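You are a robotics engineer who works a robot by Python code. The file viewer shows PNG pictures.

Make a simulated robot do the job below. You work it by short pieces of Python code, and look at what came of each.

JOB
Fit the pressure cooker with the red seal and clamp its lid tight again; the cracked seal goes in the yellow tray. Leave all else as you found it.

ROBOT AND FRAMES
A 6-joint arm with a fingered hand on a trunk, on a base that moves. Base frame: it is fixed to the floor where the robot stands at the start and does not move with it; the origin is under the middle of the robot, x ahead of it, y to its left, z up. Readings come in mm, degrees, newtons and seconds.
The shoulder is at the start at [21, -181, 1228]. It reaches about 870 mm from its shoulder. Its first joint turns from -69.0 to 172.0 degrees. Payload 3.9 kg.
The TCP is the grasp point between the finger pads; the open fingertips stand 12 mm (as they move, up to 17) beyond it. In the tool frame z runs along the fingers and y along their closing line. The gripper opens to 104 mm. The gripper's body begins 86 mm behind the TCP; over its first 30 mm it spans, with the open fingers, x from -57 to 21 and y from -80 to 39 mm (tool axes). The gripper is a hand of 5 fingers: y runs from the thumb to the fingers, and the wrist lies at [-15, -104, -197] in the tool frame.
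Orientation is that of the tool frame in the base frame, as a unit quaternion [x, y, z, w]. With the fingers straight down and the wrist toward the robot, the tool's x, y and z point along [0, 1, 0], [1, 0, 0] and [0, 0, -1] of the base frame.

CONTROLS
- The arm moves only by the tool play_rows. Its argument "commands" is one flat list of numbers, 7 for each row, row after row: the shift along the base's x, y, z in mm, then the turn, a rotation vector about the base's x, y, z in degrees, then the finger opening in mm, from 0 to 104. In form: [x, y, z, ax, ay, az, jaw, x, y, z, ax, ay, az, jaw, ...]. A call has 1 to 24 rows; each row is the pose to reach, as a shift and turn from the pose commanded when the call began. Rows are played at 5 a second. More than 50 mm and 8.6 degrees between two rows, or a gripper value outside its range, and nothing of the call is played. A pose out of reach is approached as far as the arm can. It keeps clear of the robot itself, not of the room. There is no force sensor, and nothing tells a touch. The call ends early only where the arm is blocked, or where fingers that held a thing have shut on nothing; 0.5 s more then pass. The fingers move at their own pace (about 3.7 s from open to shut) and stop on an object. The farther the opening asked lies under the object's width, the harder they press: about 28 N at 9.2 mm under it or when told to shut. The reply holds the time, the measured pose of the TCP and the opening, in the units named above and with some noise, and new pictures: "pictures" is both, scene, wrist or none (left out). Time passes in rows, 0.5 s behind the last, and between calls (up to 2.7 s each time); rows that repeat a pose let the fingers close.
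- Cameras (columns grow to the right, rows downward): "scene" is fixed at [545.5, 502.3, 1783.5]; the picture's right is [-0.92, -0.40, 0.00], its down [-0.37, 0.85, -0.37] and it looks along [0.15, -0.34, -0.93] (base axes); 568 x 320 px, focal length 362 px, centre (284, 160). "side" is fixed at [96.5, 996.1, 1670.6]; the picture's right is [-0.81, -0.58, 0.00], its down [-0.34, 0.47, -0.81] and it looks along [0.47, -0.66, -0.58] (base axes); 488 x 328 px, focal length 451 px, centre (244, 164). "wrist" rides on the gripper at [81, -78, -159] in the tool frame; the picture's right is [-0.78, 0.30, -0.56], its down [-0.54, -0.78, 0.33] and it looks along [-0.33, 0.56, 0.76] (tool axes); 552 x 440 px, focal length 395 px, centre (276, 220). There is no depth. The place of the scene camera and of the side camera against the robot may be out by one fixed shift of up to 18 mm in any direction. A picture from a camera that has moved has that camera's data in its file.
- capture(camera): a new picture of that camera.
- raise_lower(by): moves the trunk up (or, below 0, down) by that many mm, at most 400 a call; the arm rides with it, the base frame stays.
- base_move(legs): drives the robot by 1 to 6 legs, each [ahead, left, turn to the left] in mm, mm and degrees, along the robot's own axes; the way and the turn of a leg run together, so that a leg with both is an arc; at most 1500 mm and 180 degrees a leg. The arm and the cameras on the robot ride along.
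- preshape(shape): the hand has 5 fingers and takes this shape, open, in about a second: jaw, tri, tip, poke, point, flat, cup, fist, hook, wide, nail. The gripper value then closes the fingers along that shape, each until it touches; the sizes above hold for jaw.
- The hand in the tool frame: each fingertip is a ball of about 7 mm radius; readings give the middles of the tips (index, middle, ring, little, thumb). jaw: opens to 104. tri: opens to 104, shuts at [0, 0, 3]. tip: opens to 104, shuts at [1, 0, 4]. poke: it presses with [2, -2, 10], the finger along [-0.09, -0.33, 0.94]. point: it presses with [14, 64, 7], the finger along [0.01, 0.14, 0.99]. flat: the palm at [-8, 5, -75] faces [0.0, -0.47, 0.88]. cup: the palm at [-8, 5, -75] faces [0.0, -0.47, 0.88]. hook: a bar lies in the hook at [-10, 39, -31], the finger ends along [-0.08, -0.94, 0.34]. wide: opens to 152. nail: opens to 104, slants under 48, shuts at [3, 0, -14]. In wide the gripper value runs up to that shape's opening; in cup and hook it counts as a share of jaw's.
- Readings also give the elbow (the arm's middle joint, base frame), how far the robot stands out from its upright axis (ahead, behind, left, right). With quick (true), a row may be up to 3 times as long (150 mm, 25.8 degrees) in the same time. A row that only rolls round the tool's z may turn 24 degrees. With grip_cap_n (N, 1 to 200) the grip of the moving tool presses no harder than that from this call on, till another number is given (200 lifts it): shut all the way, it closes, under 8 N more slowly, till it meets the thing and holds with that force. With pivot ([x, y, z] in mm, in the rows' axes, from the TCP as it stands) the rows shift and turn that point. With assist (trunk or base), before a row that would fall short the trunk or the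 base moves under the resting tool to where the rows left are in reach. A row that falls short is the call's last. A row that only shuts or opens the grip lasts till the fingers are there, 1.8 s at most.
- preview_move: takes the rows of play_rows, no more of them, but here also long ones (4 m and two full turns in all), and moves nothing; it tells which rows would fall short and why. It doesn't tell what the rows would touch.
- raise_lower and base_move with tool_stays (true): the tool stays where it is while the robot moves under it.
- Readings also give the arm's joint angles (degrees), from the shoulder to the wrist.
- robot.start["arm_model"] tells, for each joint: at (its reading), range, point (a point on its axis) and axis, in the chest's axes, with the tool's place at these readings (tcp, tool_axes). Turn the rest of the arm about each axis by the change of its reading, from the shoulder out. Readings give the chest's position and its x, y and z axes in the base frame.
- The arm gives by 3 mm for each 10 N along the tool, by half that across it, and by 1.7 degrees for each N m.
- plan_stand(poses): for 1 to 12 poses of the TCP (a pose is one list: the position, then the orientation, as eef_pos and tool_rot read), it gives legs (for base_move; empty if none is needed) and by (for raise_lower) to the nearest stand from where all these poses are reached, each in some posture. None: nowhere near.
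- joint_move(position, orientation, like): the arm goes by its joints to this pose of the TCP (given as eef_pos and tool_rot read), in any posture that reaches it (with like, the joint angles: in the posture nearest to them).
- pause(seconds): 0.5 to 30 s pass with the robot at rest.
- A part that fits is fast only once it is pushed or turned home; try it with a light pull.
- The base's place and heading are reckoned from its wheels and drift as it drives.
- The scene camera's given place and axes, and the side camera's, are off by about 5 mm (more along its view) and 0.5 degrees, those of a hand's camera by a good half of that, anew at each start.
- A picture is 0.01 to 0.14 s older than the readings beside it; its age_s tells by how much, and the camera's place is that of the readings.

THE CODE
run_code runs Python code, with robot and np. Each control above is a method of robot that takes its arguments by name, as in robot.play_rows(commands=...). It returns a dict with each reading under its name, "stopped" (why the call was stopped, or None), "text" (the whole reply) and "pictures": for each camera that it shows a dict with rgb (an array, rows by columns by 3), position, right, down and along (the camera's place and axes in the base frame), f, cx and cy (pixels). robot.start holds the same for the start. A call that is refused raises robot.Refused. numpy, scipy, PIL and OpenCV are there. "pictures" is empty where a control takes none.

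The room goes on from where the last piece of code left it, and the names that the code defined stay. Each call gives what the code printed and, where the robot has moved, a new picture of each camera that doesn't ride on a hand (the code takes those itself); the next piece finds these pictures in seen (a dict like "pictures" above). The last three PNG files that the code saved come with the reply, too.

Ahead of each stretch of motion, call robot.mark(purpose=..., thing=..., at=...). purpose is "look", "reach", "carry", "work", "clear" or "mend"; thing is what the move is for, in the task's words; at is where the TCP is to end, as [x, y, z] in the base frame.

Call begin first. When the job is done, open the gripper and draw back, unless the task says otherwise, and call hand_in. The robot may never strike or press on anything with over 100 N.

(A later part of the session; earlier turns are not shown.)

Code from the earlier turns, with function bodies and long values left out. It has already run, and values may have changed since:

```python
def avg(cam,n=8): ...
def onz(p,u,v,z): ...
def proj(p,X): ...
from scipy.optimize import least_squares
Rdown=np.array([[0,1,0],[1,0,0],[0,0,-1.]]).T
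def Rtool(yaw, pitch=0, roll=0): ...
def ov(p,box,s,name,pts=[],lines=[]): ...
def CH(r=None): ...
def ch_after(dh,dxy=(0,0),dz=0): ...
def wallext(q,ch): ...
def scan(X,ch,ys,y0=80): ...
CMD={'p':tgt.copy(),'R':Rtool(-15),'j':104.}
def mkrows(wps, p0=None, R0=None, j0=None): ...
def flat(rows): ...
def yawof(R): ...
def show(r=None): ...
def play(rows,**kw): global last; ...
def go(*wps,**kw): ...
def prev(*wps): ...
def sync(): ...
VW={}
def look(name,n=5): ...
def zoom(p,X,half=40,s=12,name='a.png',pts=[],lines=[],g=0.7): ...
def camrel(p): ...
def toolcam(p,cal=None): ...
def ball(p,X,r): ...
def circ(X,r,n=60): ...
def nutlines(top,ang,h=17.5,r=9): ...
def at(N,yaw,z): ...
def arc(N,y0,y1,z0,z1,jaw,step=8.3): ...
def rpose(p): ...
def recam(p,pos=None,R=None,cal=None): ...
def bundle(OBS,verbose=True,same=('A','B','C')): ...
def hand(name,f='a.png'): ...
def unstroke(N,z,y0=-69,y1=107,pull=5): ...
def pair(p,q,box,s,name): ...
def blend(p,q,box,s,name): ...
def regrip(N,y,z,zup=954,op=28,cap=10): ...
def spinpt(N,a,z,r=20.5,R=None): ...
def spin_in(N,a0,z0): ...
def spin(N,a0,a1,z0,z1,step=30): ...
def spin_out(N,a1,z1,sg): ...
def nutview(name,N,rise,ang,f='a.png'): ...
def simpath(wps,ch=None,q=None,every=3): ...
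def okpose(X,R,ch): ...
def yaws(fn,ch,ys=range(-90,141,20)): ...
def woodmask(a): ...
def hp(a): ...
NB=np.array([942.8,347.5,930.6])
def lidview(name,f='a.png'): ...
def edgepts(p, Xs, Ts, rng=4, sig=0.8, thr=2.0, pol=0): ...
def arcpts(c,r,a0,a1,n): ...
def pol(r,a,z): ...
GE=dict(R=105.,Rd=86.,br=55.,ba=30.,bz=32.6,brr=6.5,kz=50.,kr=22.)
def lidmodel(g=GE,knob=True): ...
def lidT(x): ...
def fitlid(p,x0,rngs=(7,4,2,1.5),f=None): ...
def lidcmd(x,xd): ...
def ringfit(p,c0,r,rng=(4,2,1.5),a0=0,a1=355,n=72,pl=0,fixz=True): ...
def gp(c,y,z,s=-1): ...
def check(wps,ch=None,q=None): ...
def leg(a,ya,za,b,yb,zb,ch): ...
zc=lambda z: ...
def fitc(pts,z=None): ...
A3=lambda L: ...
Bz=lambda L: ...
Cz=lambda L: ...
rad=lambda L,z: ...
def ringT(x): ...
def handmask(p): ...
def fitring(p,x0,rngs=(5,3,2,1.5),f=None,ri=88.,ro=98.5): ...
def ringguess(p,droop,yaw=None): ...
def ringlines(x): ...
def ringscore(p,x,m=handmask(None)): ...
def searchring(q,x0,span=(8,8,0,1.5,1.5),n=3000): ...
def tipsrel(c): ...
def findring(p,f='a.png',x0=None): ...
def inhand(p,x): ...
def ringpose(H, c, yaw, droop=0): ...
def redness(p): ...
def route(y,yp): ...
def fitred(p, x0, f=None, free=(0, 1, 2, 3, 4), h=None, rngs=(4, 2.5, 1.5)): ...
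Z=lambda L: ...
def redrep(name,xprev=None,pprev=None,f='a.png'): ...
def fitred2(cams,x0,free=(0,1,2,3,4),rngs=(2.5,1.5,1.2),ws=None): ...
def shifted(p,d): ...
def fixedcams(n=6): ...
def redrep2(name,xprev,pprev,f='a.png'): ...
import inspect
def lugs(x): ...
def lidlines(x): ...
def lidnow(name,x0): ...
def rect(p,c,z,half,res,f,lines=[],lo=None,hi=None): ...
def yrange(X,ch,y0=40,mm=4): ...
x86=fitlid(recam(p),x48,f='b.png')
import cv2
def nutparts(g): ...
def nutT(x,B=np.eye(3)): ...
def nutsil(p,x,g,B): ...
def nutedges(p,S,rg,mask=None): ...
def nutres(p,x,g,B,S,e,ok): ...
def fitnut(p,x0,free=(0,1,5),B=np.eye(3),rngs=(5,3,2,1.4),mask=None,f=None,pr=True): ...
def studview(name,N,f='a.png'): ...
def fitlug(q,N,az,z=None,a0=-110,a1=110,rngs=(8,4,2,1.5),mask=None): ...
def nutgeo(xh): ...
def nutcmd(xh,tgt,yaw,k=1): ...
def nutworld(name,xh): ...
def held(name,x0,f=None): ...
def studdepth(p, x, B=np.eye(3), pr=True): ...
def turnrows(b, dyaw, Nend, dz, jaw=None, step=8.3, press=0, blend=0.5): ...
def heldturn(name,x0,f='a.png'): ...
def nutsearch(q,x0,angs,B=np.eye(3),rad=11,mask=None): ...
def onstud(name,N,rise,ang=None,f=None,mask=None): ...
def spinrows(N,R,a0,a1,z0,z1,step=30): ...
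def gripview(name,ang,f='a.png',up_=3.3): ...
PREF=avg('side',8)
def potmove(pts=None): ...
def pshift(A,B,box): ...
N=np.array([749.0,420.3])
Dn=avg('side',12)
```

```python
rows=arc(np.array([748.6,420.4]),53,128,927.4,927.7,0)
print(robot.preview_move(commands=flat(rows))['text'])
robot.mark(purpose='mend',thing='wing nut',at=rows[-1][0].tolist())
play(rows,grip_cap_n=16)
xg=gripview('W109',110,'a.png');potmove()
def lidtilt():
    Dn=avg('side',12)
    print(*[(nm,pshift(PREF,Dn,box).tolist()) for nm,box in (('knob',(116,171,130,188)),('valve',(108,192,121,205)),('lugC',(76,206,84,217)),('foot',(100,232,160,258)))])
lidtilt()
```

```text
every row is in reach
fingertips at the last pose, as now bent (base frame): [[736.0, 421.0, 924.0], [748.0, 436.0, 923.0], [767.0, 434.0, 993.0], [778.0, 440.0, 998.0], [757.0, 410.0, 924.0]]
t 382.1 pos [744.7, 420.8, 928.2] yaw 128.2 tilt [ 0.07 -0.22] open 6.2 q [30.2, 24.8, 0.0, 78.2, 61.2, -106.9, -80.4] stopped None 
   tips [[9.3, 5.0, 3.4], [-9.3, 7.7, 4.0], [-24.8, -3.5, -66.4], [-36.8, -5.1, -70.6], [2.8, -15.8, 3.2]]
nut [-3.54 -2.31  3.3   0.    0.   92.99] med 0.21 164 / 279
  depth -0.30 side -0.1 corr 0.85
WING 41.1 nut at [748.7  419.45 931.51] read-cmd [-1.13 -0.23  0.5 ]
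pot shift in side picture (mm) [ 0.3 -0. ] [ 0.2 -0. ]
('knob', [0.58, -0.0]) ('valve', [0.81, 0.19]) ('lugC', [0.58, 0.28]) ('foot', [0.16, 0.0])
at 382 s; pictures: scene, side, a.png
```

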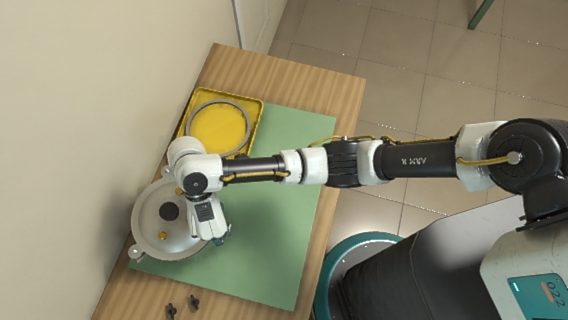

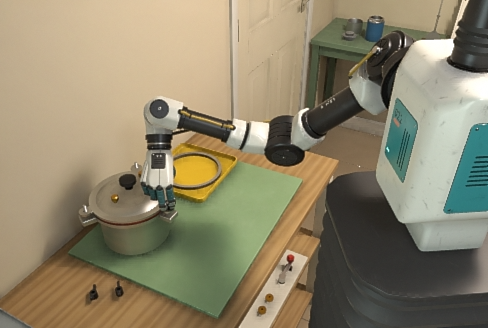

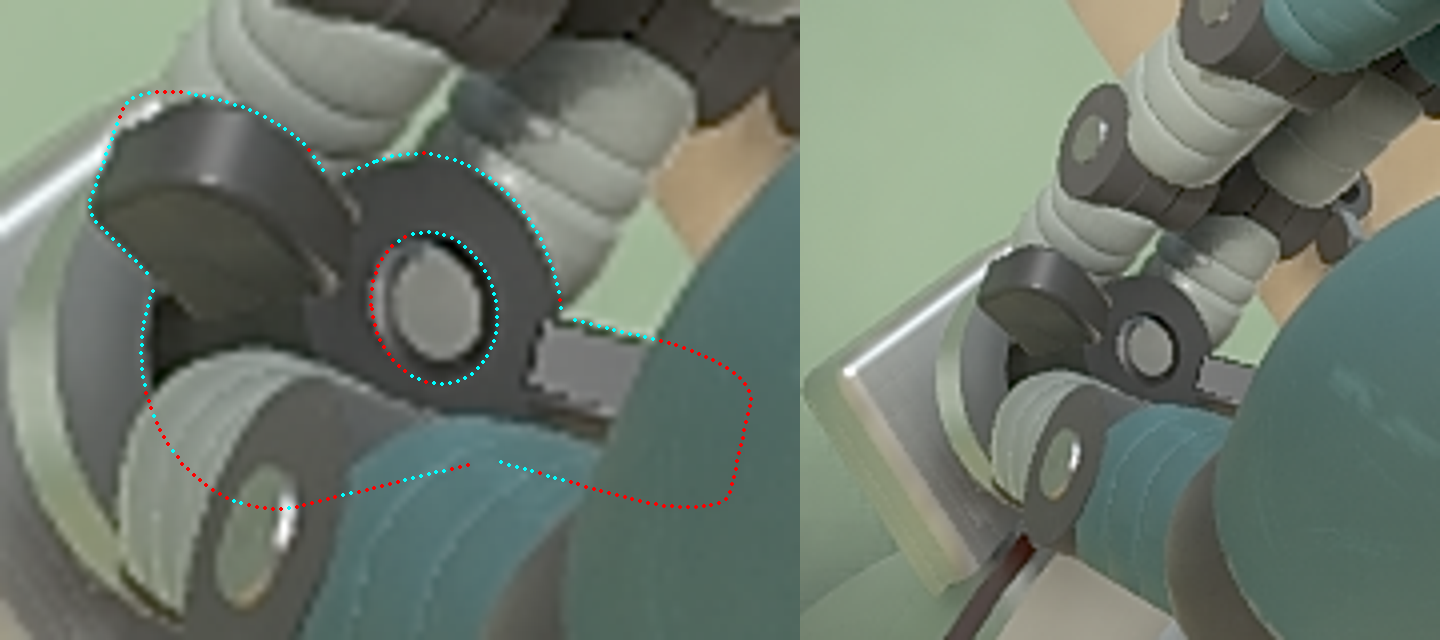

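```python
NO=np.array([0,-1.5,0.]);MB=np.array([756.05,604.56,776.8]);MC=np.array([800.25,647.77,776.8])
robot.mark(purpose='reach',thing='wing nut',at=at(MB,50,773.5).tolist())
wps=[(None,None,28),(CMD['p']+[0,0,28],124,None,14),([742,500,965],90,None,30),(at(MB,50,935),50,None,30)]
prev(*wps);go(*wps,grip_cap_n=10)
last=robot.raise_lower(by=-103);show();print(last['text'][:300]);print(CMD['p'])
look('W110');x=nutsearch(recam(VW['W110']),np.r_[MB,0,0,142],[134,138,142,146,150]);xb=fitnut(recam(VW['W110']),x,rngs=(2.5,2,1.4),f='a.png')
```

```text
every row is in reach
fingertips at the last pose, as now bent (base frame): [[753.0, 616.0, 931.0], [768.0, 607.0, 930.0], [773.0, 587.0, 1000.0], [781.0, 578.0, 1005.0], [745.0, 595.0, 931.0]]
t 385.9 pos [757.5, 607.8, 933.3] yaw 49.9 tilt [-0.04 -0.11] open 29.9 q [31.6, -5.2, 0.0, 77.2, 0.3, -72.0, -7.9] stopped None 
   tips [[8.8, 20.2, 3.7], [-9.1, 21.0, 3.5], [-25.3, -7.0, -55.8], [-36.2, -8.1, -62.4], [-0.5, -21.6, 3.1]]
t 387.7 pos [756.2, 607.0, 832.9] yaw 50.0 tilt [-0.25 -0.03] open 29.9 q [32.1, -5.4, 0.0, 81.0, 0.2, -74.1, -8.1] stopped None 
   tips [[8.8, 20.2, 3.7], [-9.1, 21.0, 3.5], [-25.3, -7.0, -55.8], [-36.2, -8.1, -62.4], [-0.5, -21.6, 3.1]]
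time: 387.7
eef_pos: [756.2, 607.0, 832.9]
tool_rot: [0.342, 0.94, -0.001, -0.002]
opening: 29.9
shape: tri
fingertips: [[8.8, 20.2, 3.7], [-9.1, 21.0, 3.5], [-25.3, -7.0, -55.8], [-36.2, -8.1, -62.4], [-0.5, -21.6, 3.1]]
joint angles: [32.1, -5.4, 0.0, 81.0, 0.2, -74.1, -8.1]
elbow: [438.7, 366.9, 
[757.01 605.71 935.  ]
nut [755.89 604.65 776.8    0.     0.   142.28] med 0.19 200 / 228
at 388 s; pictures: scene, side, a.png
```

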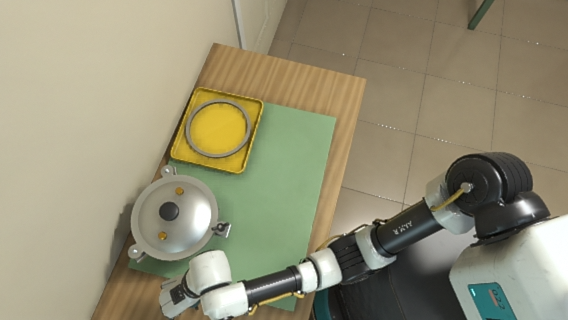

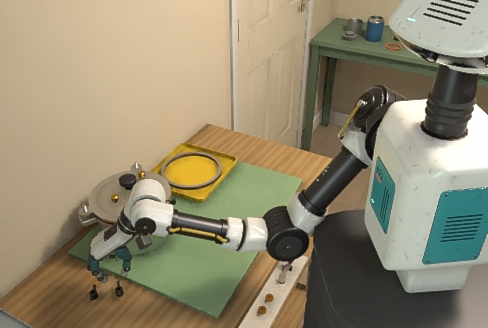

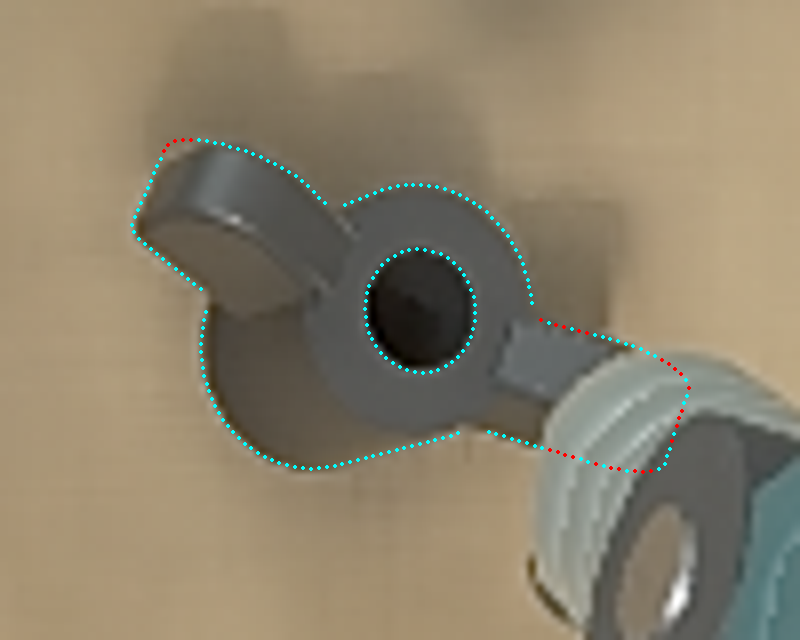

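```python
CMD['p']=np.array([756.8,606.8,832.2]);CMD['R']=Rtool(50)
go((at(MB,50,798),50,None,18),grip_cap_n=10)
look('W111');xb=fitnut(recam(VW['W111']),nutsearch(recam(VW['W111']),xb,[142]),rngs=(2.5,2,1.4));off=np.array(last['eef_pos'])-CMD['p'];print(off)
off[2]*=.7
go((at(xb,50,773.8)-off,50,None,8),(None,None,0),(None,None,0),grip_cap_n=10)
look('W112',8);xh=held('W112',[-1,0,3,0,0,93],'a.png');print(last['eef_pos']-CMD['p'])
```

```text
t 388.6 pos [757.5, 604.9, 796.6] yaw 50.0 tilt [-0.4 -0.1] open 29.9 q [30.5, -4.9, 0.0, 76.7, 0.8, -68.4, -8.4] stopped None 
   tips [[8.8, 20.2, 3.7], [-9.1, 21.0, 3.5], [-25.3, -7.0, -55.8], [-36.2, -8.1, -62.4], [-0.5, -21.6, 3.1]]
nut [757.41 605.33 776.8    0.     0.   141.91] med 0.19 236 / 257
[ 0.49 -0.81 -1.4 ]
t 391.5 pos [757.6, 606.1, 772.8] yaw 50.0 tilt [-0.4 -0.1] open 11.5 q [30.2, -4.8, 0.0, 72.7, 1.0, -64.1, -8.5] stopped None 
   tips [[8.0, 11.1, 4.4], [-8.8, 9.8, 4.2], [-25.6, -7.3, -63.1], [-36.5, -6.7, -68.3], [-0.1, -15.5, 3.2]]
nut [ 0.28  0.71  3.85 -0.49  1.56 87.82] med 0.18 186 / 285
bottom, axis lean [756.61 606.3  757.97] [1.98 1.46]
[-0.29 -1.19 -1.98]
at 392 s; pictures: scene, side, a.png
```

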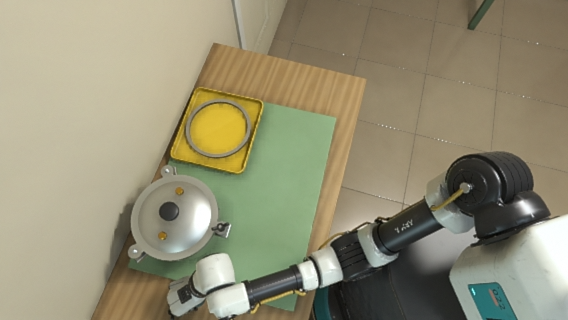

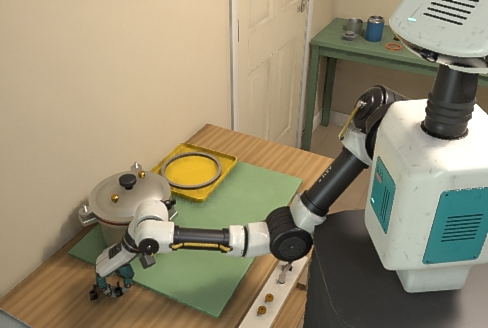

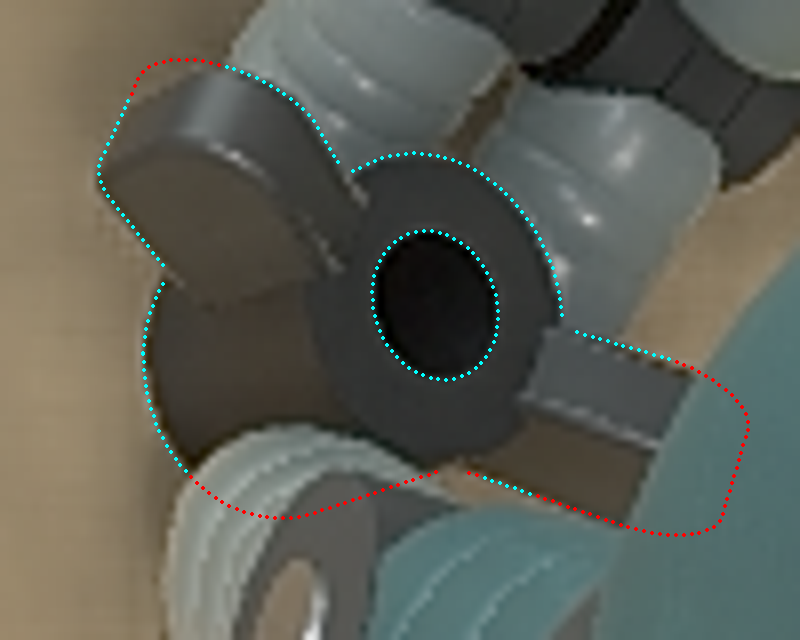

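```python
P=CMD['p'].copy();PB,QB=nutcmd(xh,NB+[0,0,22],56,.7)
wps=[(P+[0,0,14],None,None,7),(P+[2,-3,110],None,None,32),([775,585,955],51,None,36),([825,512,998],53,None,36),([905,400,1000],55,None,38),(PB+[-4,6,16],QB,None,30),(PB,QB,None,10)]
print(check(wps,q=np.array(last['joint angles'])));prev(*wps)
```

```text
err 0 marg 17 sv 63 q2 -4..39
every row is in reach
fingertips at the last pose, as now bent (base frame): [[943.0, 361.0, 963.0], [956.0, 350.0, 963.0], [959.0, 326.0, 1030.0], [968.0, 320.0, 1035.0], [935.0, 334.0, 963.0]]
at 392 s; pictures: scene, side
```

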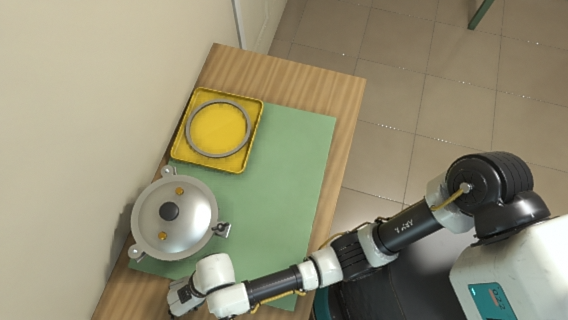

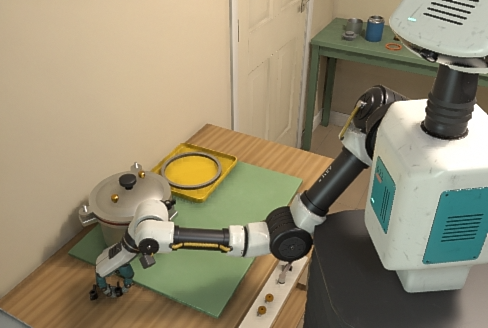

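```python
robot.mark(purpose='carry',thing='wing nut',at=(PB-[0,0,35]).tolist())
go(*wps,grip_cap_n=10)
look('W113',10);xh=held('W113',xh);print(last['eef_pos']-CMD['p']);studview('W113',NB)
q=recam(VW['W113']);q['rgb']=255*(q['rgb']/255)**.7;ov(q,(0,60,400,440),3,'b.png',lines=lidlines(x86))
```

```text
t 397.1 pos [943.9, 346.7, 966.1] yaw 56.0 tilt [0.99 0.9 ] open 10.7 q [44.7, 39.9, 0.0, 72.2, 49.1, -83.2, -25.1] stopped None 
   tips [[8.8, 11.7, 4.6], [-9.1, 10.6, 4.3], [-25.3, -4.4, -66.1], [-37.7, -5.3, -70.1], [-0.5, -13.8, 1.6]]
nut [ 0.62  1.05  3.43  0.63  2.71 86.77] med 0.2 191 / 285
bottom, axis lean [942.63 347.44 950.85] [2.11 0.94]
[ 0.44 -0.39 -1.34]
at 397 s; pictures: scene, side, a.png, b.png
```

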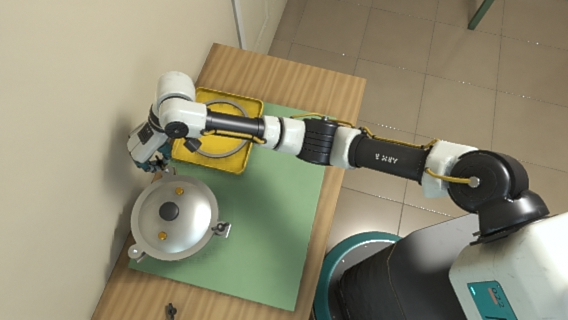

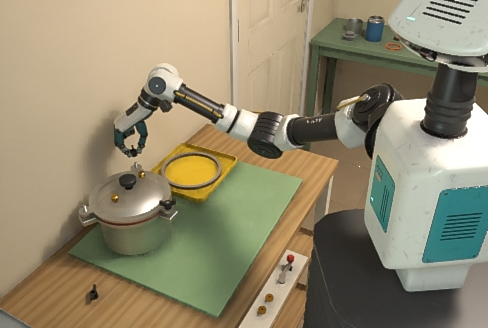

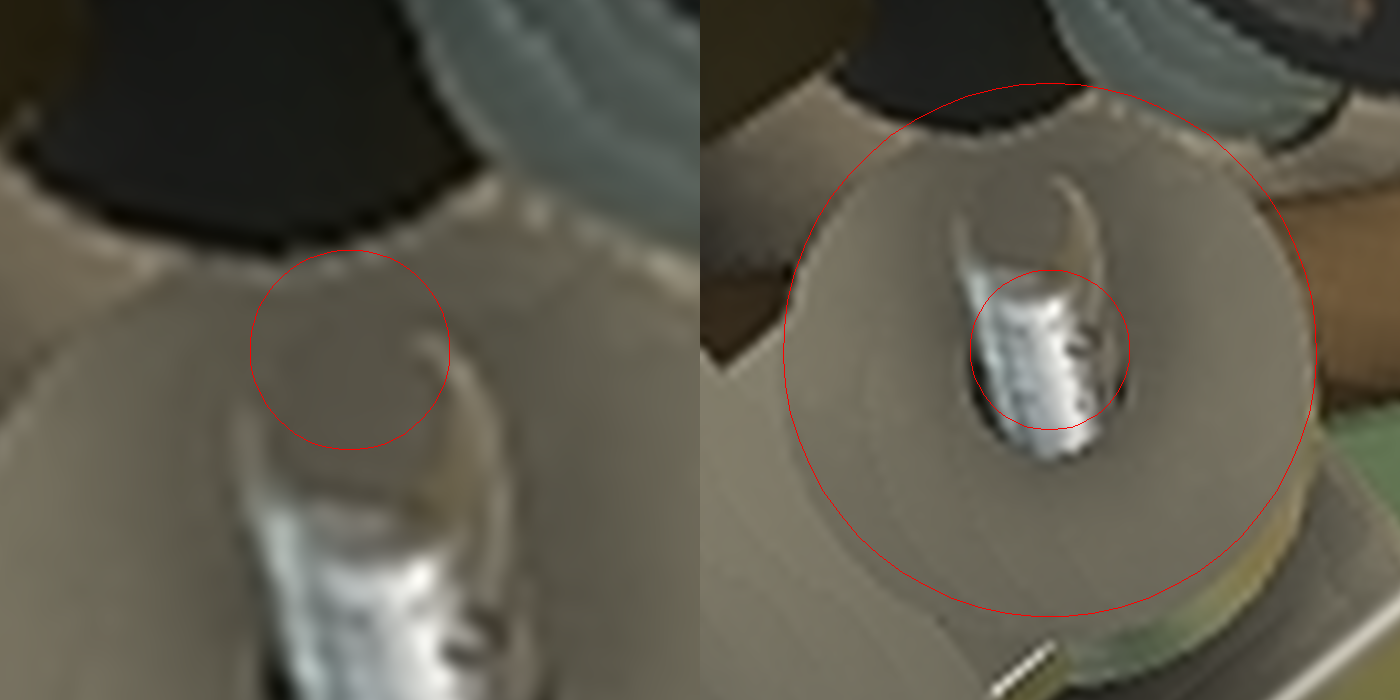

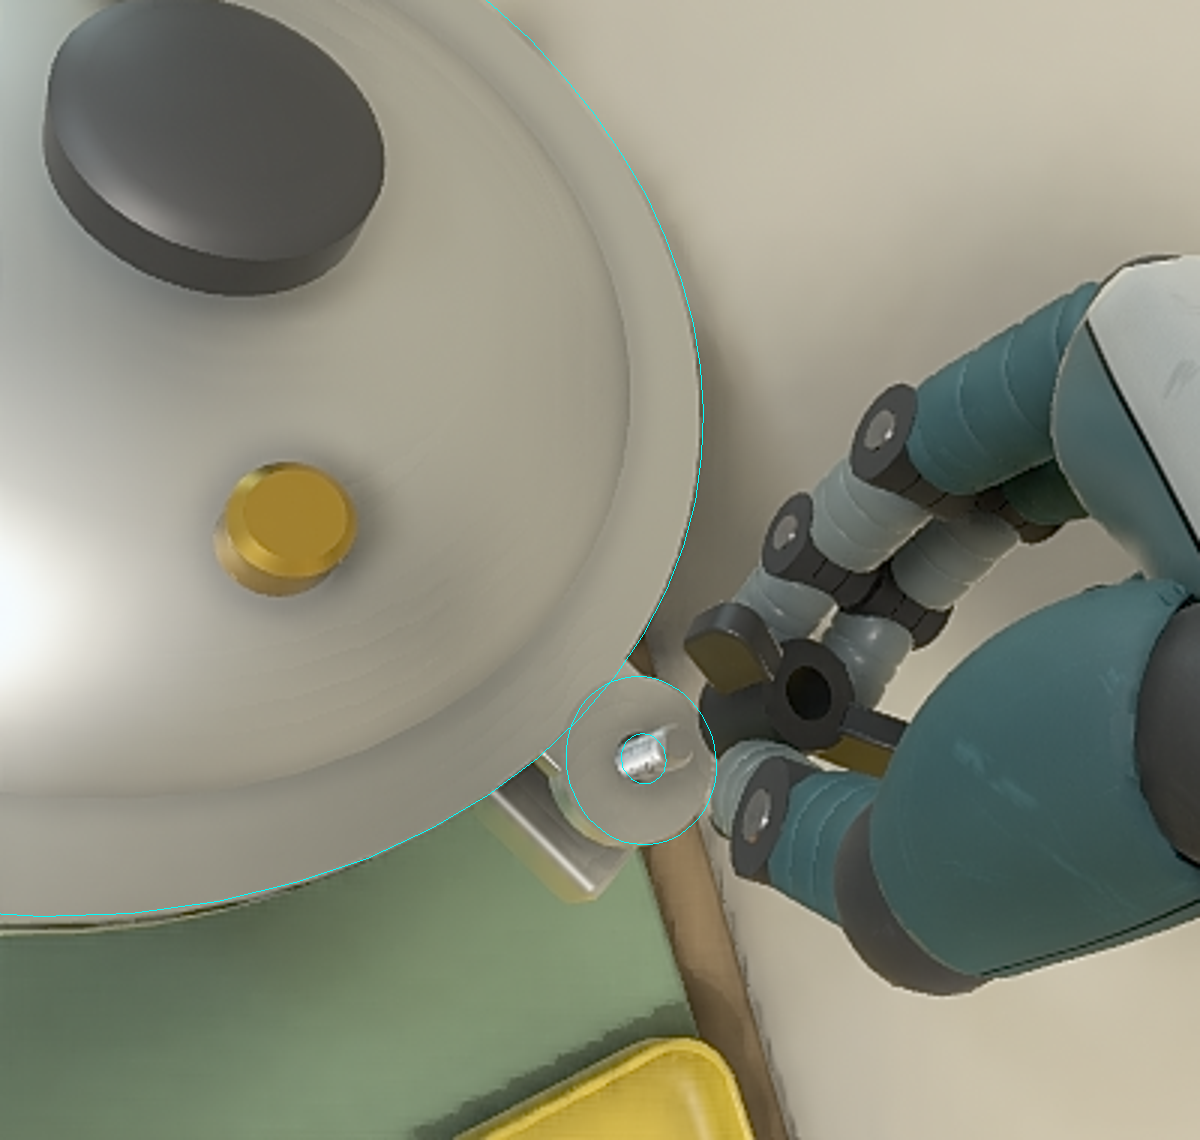

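```python
def lidz(name,a0,a1):
    q=recam(VW[name]);c=np.array([865.8,440.4,913.3]);hm=cv2.dilate(handmask(q).astype(np.uint8),np.ones((9,9),np.uint8))
    for rg in (6,3,1.5):
        A=[arcpts([0,0,0],r,a0,a1,90) for r in (GE['R'],GE['Rd'])];X=np.vstack([a[0] for a in A]);T=np.vstack([a[1] for a in A])
        e,n,ok=edgepts(q,X+c,T+c,rg);az=np.degrees(np.arctan2(X[:,1],X[:,0]));ok[:90]&=abs((az[:90]-69+60)%120-60)>9
        ok&=hm[np.clip(e[:,1],0,439).astype(int),np.clip(e[:,0],0,551).astype(int)]==0
        s=least_squares(lambda v:((proj(q,X+v)-e)*n).sum(1)[ok],c,loss='soft_l1',f_scale=.2);c=s.x
    print('lid',c,ok.sum(),np.median(abs(s.fun)).round(2));return c
c=lidz('W113',-115,60);lidz('W86',25,175);lidz('W48',25,175)
q=recam(VW['W113']);SB=np.array([940.9,347.4,930.6]);SB2=onz(q,proj(q,SB),c[2]+17.4) if len(inspect.signature(onz).parameters)==3 else onz(q,*proj(q,SB),c[2]+17.4);print(SB2)
studview('W113',SB2)
F=fixedcams(12);pos,R=rpose(VW['W113']);bt,ax=nutgeo(xh)
zoom(F[1],NB+[0,0,15],22,22,'b.png',lines=[[SB2,SB2-[0,0,17]],circ(pos+R@bt,9),circ(pos+R@(bt+18.7*ax),9)])
```

```text
lid [865.61 439.91 912.55] 135 0.14
lid [866.43 440.43 913.09] 150 0.02
lid [866.67 440.52 912.9 ] 147 0.03
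[941.27 347.48 929.95]
box (112, 136, 156, 180) scale 22
at 397 s; pictures: a.png, b.png
```

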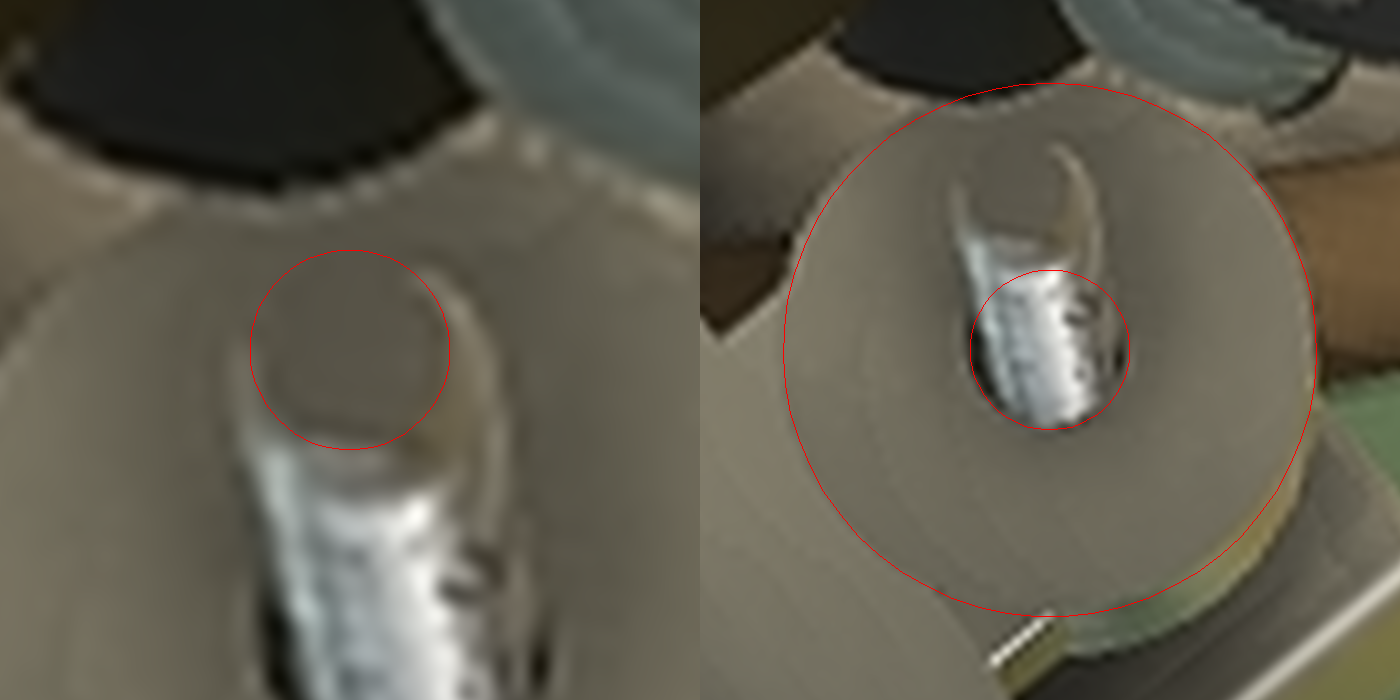

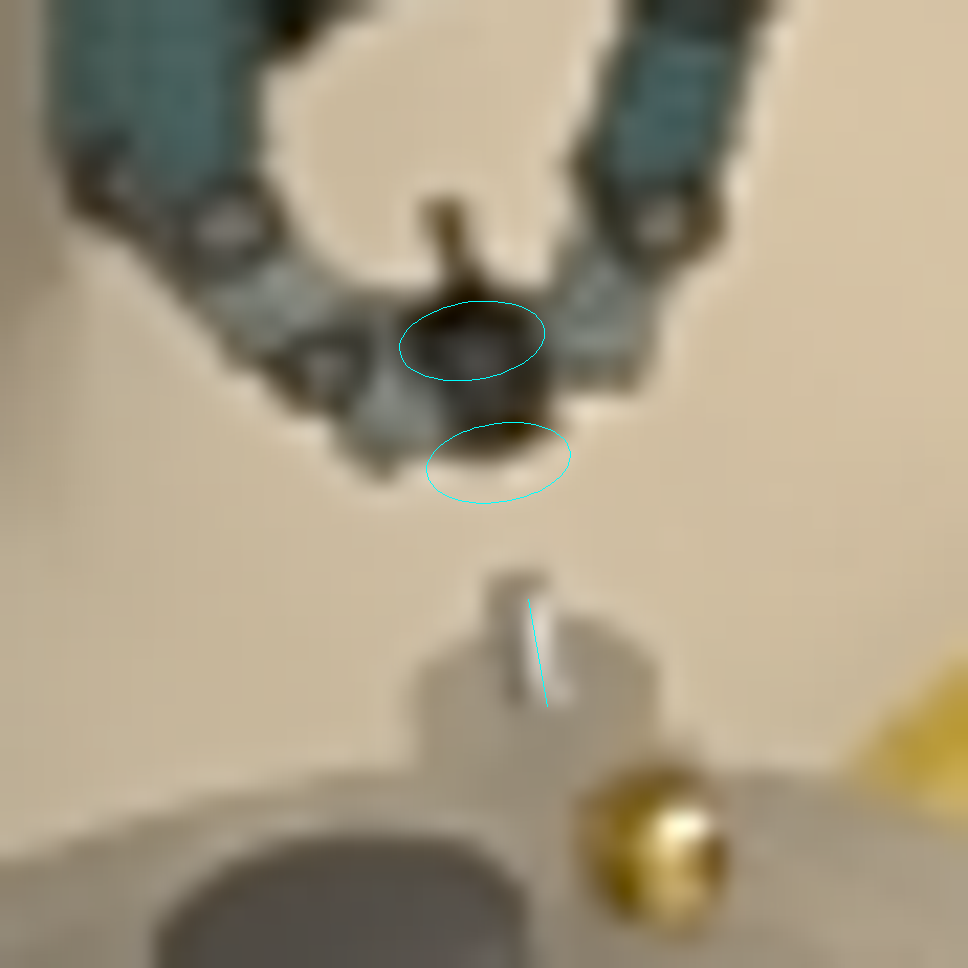

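```python
SB=SB2+[.2,0,0];off=np.array(last['eef_pos'])-CMD['p']
P,Q=nutcmd(xh,SB+[0,0,1.5],56,.8);P-=off;print(P)
go((P+[0,0,6],Q,None,7),(P,None,None,4),grip_cap_n=10)
look('W114',10);xh=held('W114',xh);print(last['eef_pos']-CMD['p']);c2=lidz('W114',-115,60);S2_=SB+c2-c;print('stud',S2_);studview('W114',S2_)
F=fixedcams(12);pos,R=rpose(VW['W114']);bt,ax=nutgeo(xh)
zoom(F[1],NB+[0,0,15],22,22,'b.png',lines=[[S2_,S2_-[0,0,17]],circ(pos+R@bt,9),circ(pos+R@(bt+18.7*ax),9)])
```

```text
[941.9  346.98 948.06]
t 398.4 pos [942.5, 349.1, 949.1] yaw 56.0 tilt [2.28 1.58] open 11.0 q [40.9, 40.3, 0.0, 74.1, 50.1, -79.5, -24.8] stopped None 
   tips [[8.2, 12.0, 4.3], [-9.1, 10.6, 4.3], [-25.3, -4.4, -66.1], [-37.7, -5.3, -70.1], [-0.5, -13.8, 1.6]]
nut [-0.18  1.5   4.66  0.08  2.6  85.09] med 0.2 186 / 290
bottom, axis lean [940.88 349.48 935.02] [0.25 0.54]
[0.6  2.12 1.04]
lid [867.46 441.26 913.56] 113 0.13
stud [943.32 348.82 930.96]
box (112, 136, 156, 180) scale 22
at 398 s; pictures: scene, side, a.png, b.png
```

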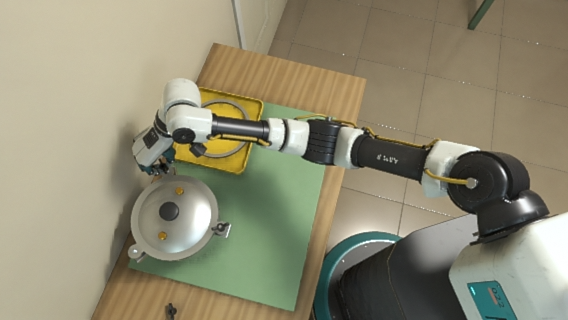

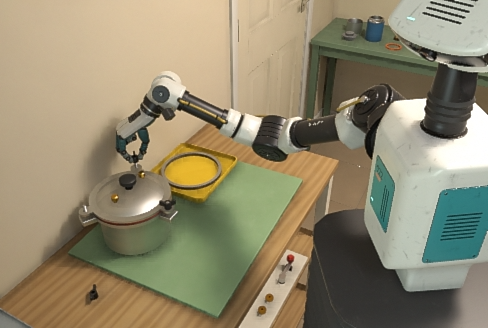

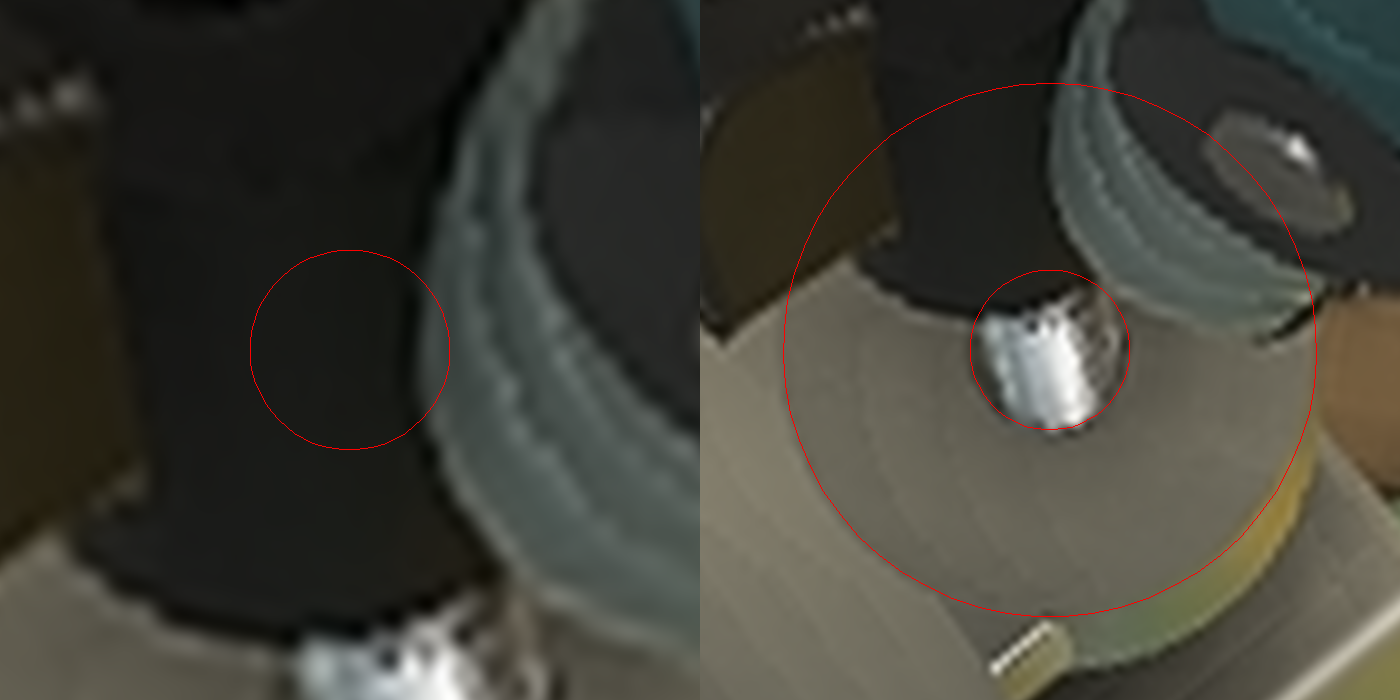

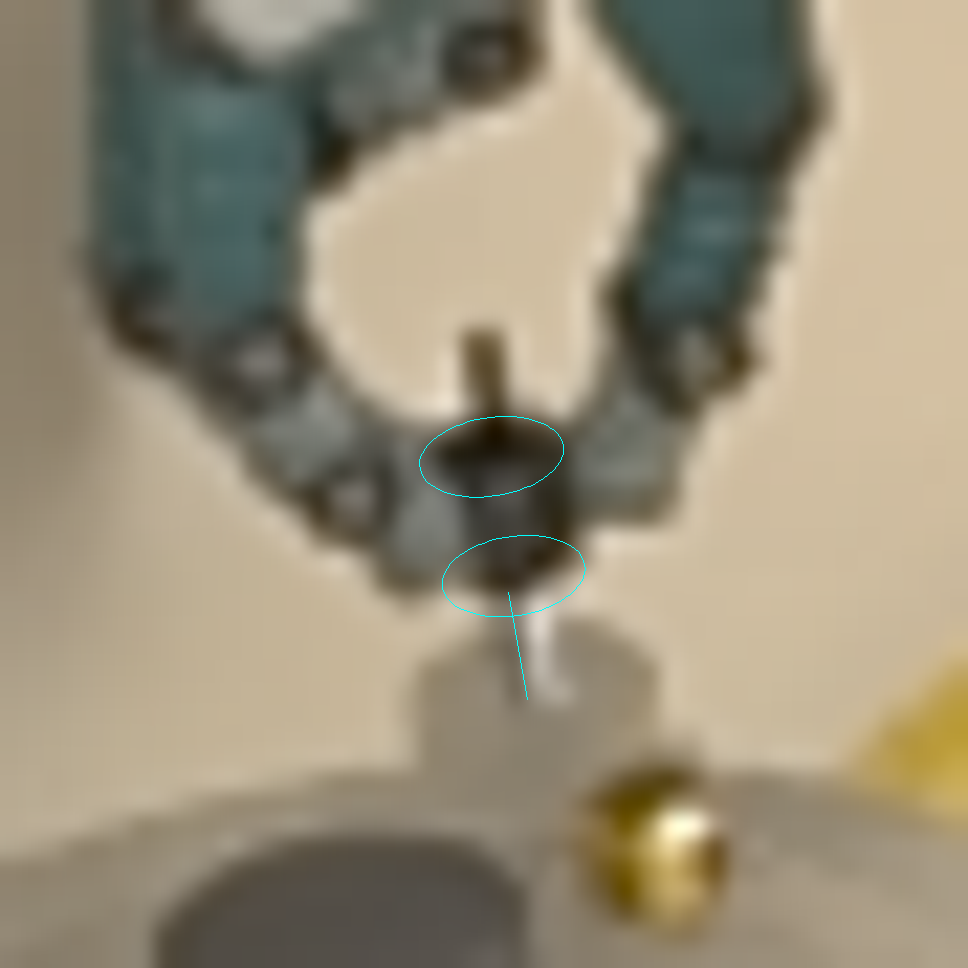

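```python
P=CMD['p']+[1.2,-.8,-1.5]
go((P,None,None,3),(P-[0,0,6.5],None,None,2.2),grip_cap_n=10)
look('W115',10);xh=held('W115',xh);print(last['eef_pos']-CMD['p']);c2=lidz('W115',-115,60);S2_=SB+c2-c;print('stud',S2_);studview('W115',S2_)
zoom(recam(VW['W115']),NB,55,9,'b.png')
```

```text
t 399.6 pos [942.4, 347.5, 939.4] yaw 56.0 tilt [2.28 1.58] open 10.9 q [40.4, 40.1, 0.0, 73.1, 50.2, -78.3, -25.6] stopped None 
   tips [[8.1, 10.7, 4.1], [-9.1, 10.6, 4.3], [-25.3, -4.4, -66.1], [-37.7, -5.3, -70.1], [-0.5, -13.8, 1.6]]
nut [ 0.44  0.56  3.38  0.85  2.06 87.08] med 0.21 194 / 284
bottom, axis lean [941.85 348.19 924.09] [ 0.59 -0.33]
[-0.7   1.32 -0.66]
lid [866.4  440.9  912.27] 114 0.12
stud [942.26 348.46 929.67]
box (202, 243, 312, 353) scale 9
at 400 s; pictures: scene, side, a.png, b.png
```

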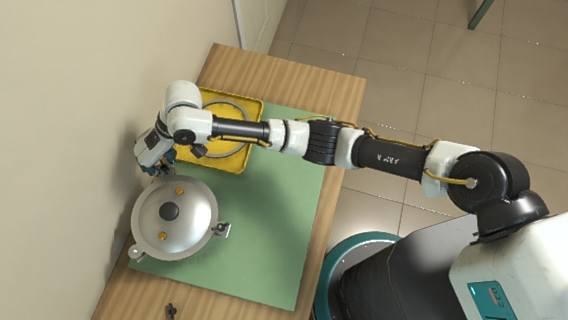

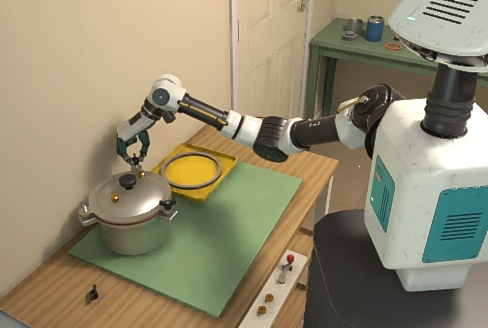

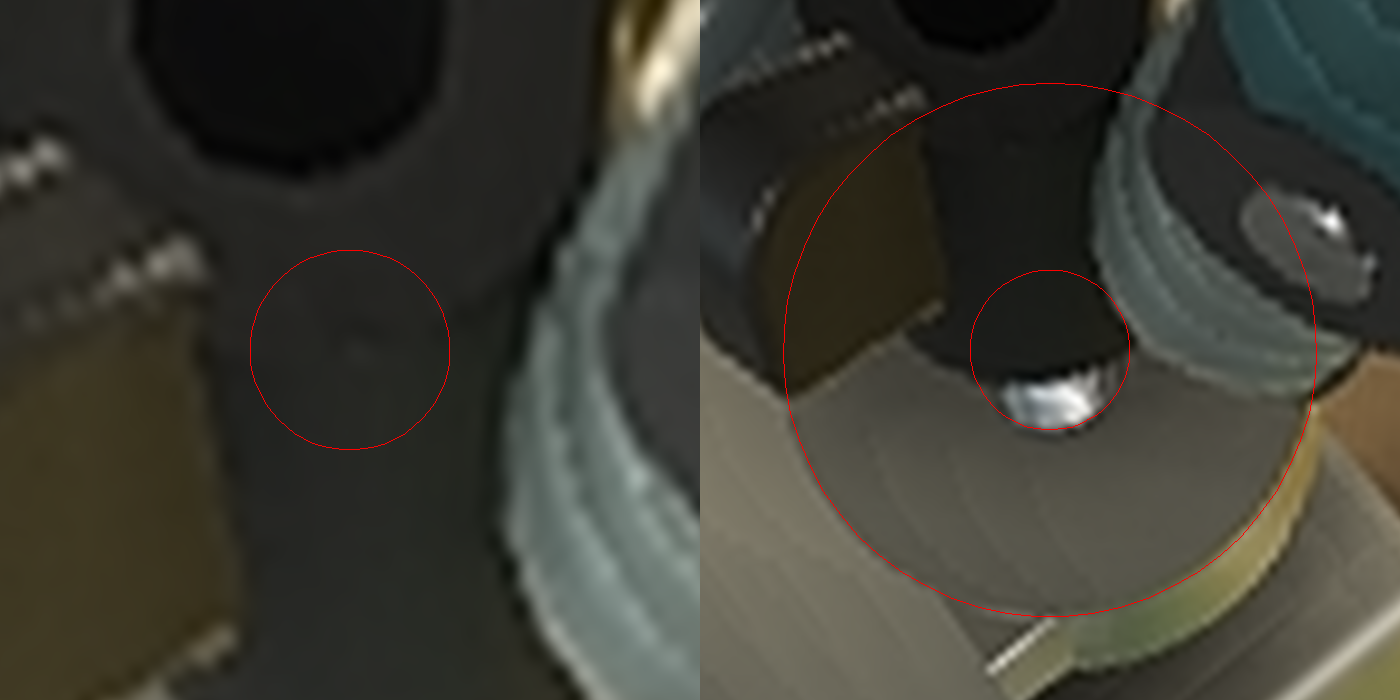

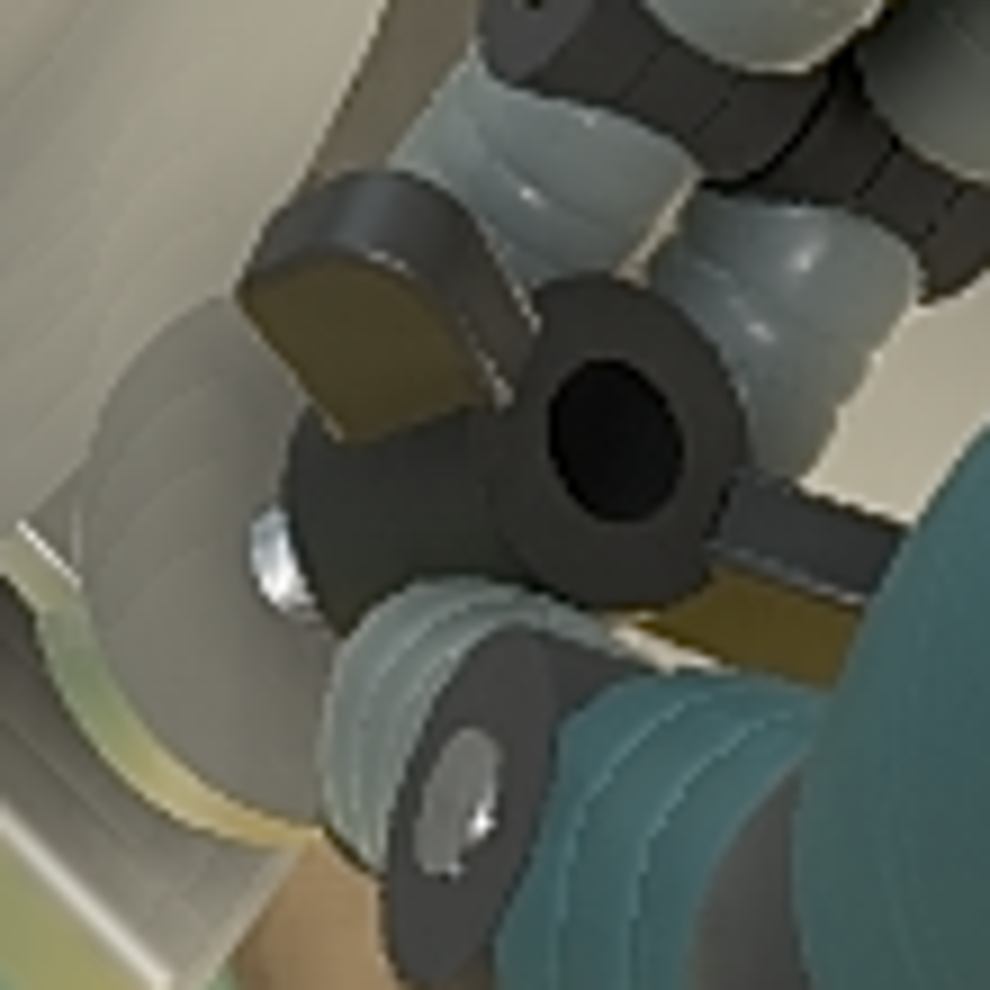

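```python
go((CMD['p']+[.3,.1,-7.9],None,None,2.6),grip_cap_n=10)
xh=heldturn('W116',xh,'b.png')
b=nutT(xh,Rdown)[1]+np.array([0,0,8.])
rows=turnrows(b,-90,[942.8,347.2],-.3,press=.8)
robot.mark(purpose='work',thing='wing nut',at=rows[-1][0].tolist())
play(rows,grip_cap_n=10)
xh=heldturn('W117',xh);lidtilt()
```

```text
t 400.8 pos [943.7, 346.4, 931.4] yaw 56.0 tilt [2.28 1.58] open 10.9 q [40.0, 39.8, 0.0, 72.4, 50.1, -77.4, -26.2] stopped None 
   tips [[7.1, 12.6, 4.1], [-9.1, 10.6, 4.3], [-25.3, -4.4, -66.1], [-37.7, -5.3, -70.1], [-0.7, -13.9, 2.6]]
nut [ 0.62  0.71  3.3   0.28  2.68 86.64] med 0.2 187 / 285
bottom, axis lean [943.17 347.06 916.02] [0.47 0.5 ]
  depth -1.50 side 0.4 corr 0.15
wing 142.63723039024828 read-cmd [ 0.3   0.12 -0.76]
box (197, 241, 317, 361) scale 8
t 403.3 pos [941.2, 346.8, 931.3] yaw -34.3 tilt [ 1.43 -2.22] open 10.6 q [46.8, 18.0, 0.0, 62.7, -22.7, -90.6, 59.9] stopped None 
   tips [[9.6, 11.6, 3.5], [-9.3, 9.1, 3.5], [-25.3, -4.4, -66.1], [-37.7, -5.3, -70.1], [-0.7, -13.9, 2.6]]
nut [ 0.45  1.19  4.08 -0.03  2.17 90.57] med 0.2 174 / 281
bottom, axis lean [942.03 347.69 916.67] [0.34 0.03]
  depth 5.35 side -0.3 corr 0.96
wing 56.33574433765683 read-cmd [-0.56 -0.37  0.24]
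box (197, 241, 317, 361) scale 8
('knob', [0.57, -0.46]) ('valve', [0.7, -0.13]) ('lugC', [0.63, 0.01]) ('foot', [0.22, 0.06])
at 403 s; pictures: scene, side, b.png, a.png
```

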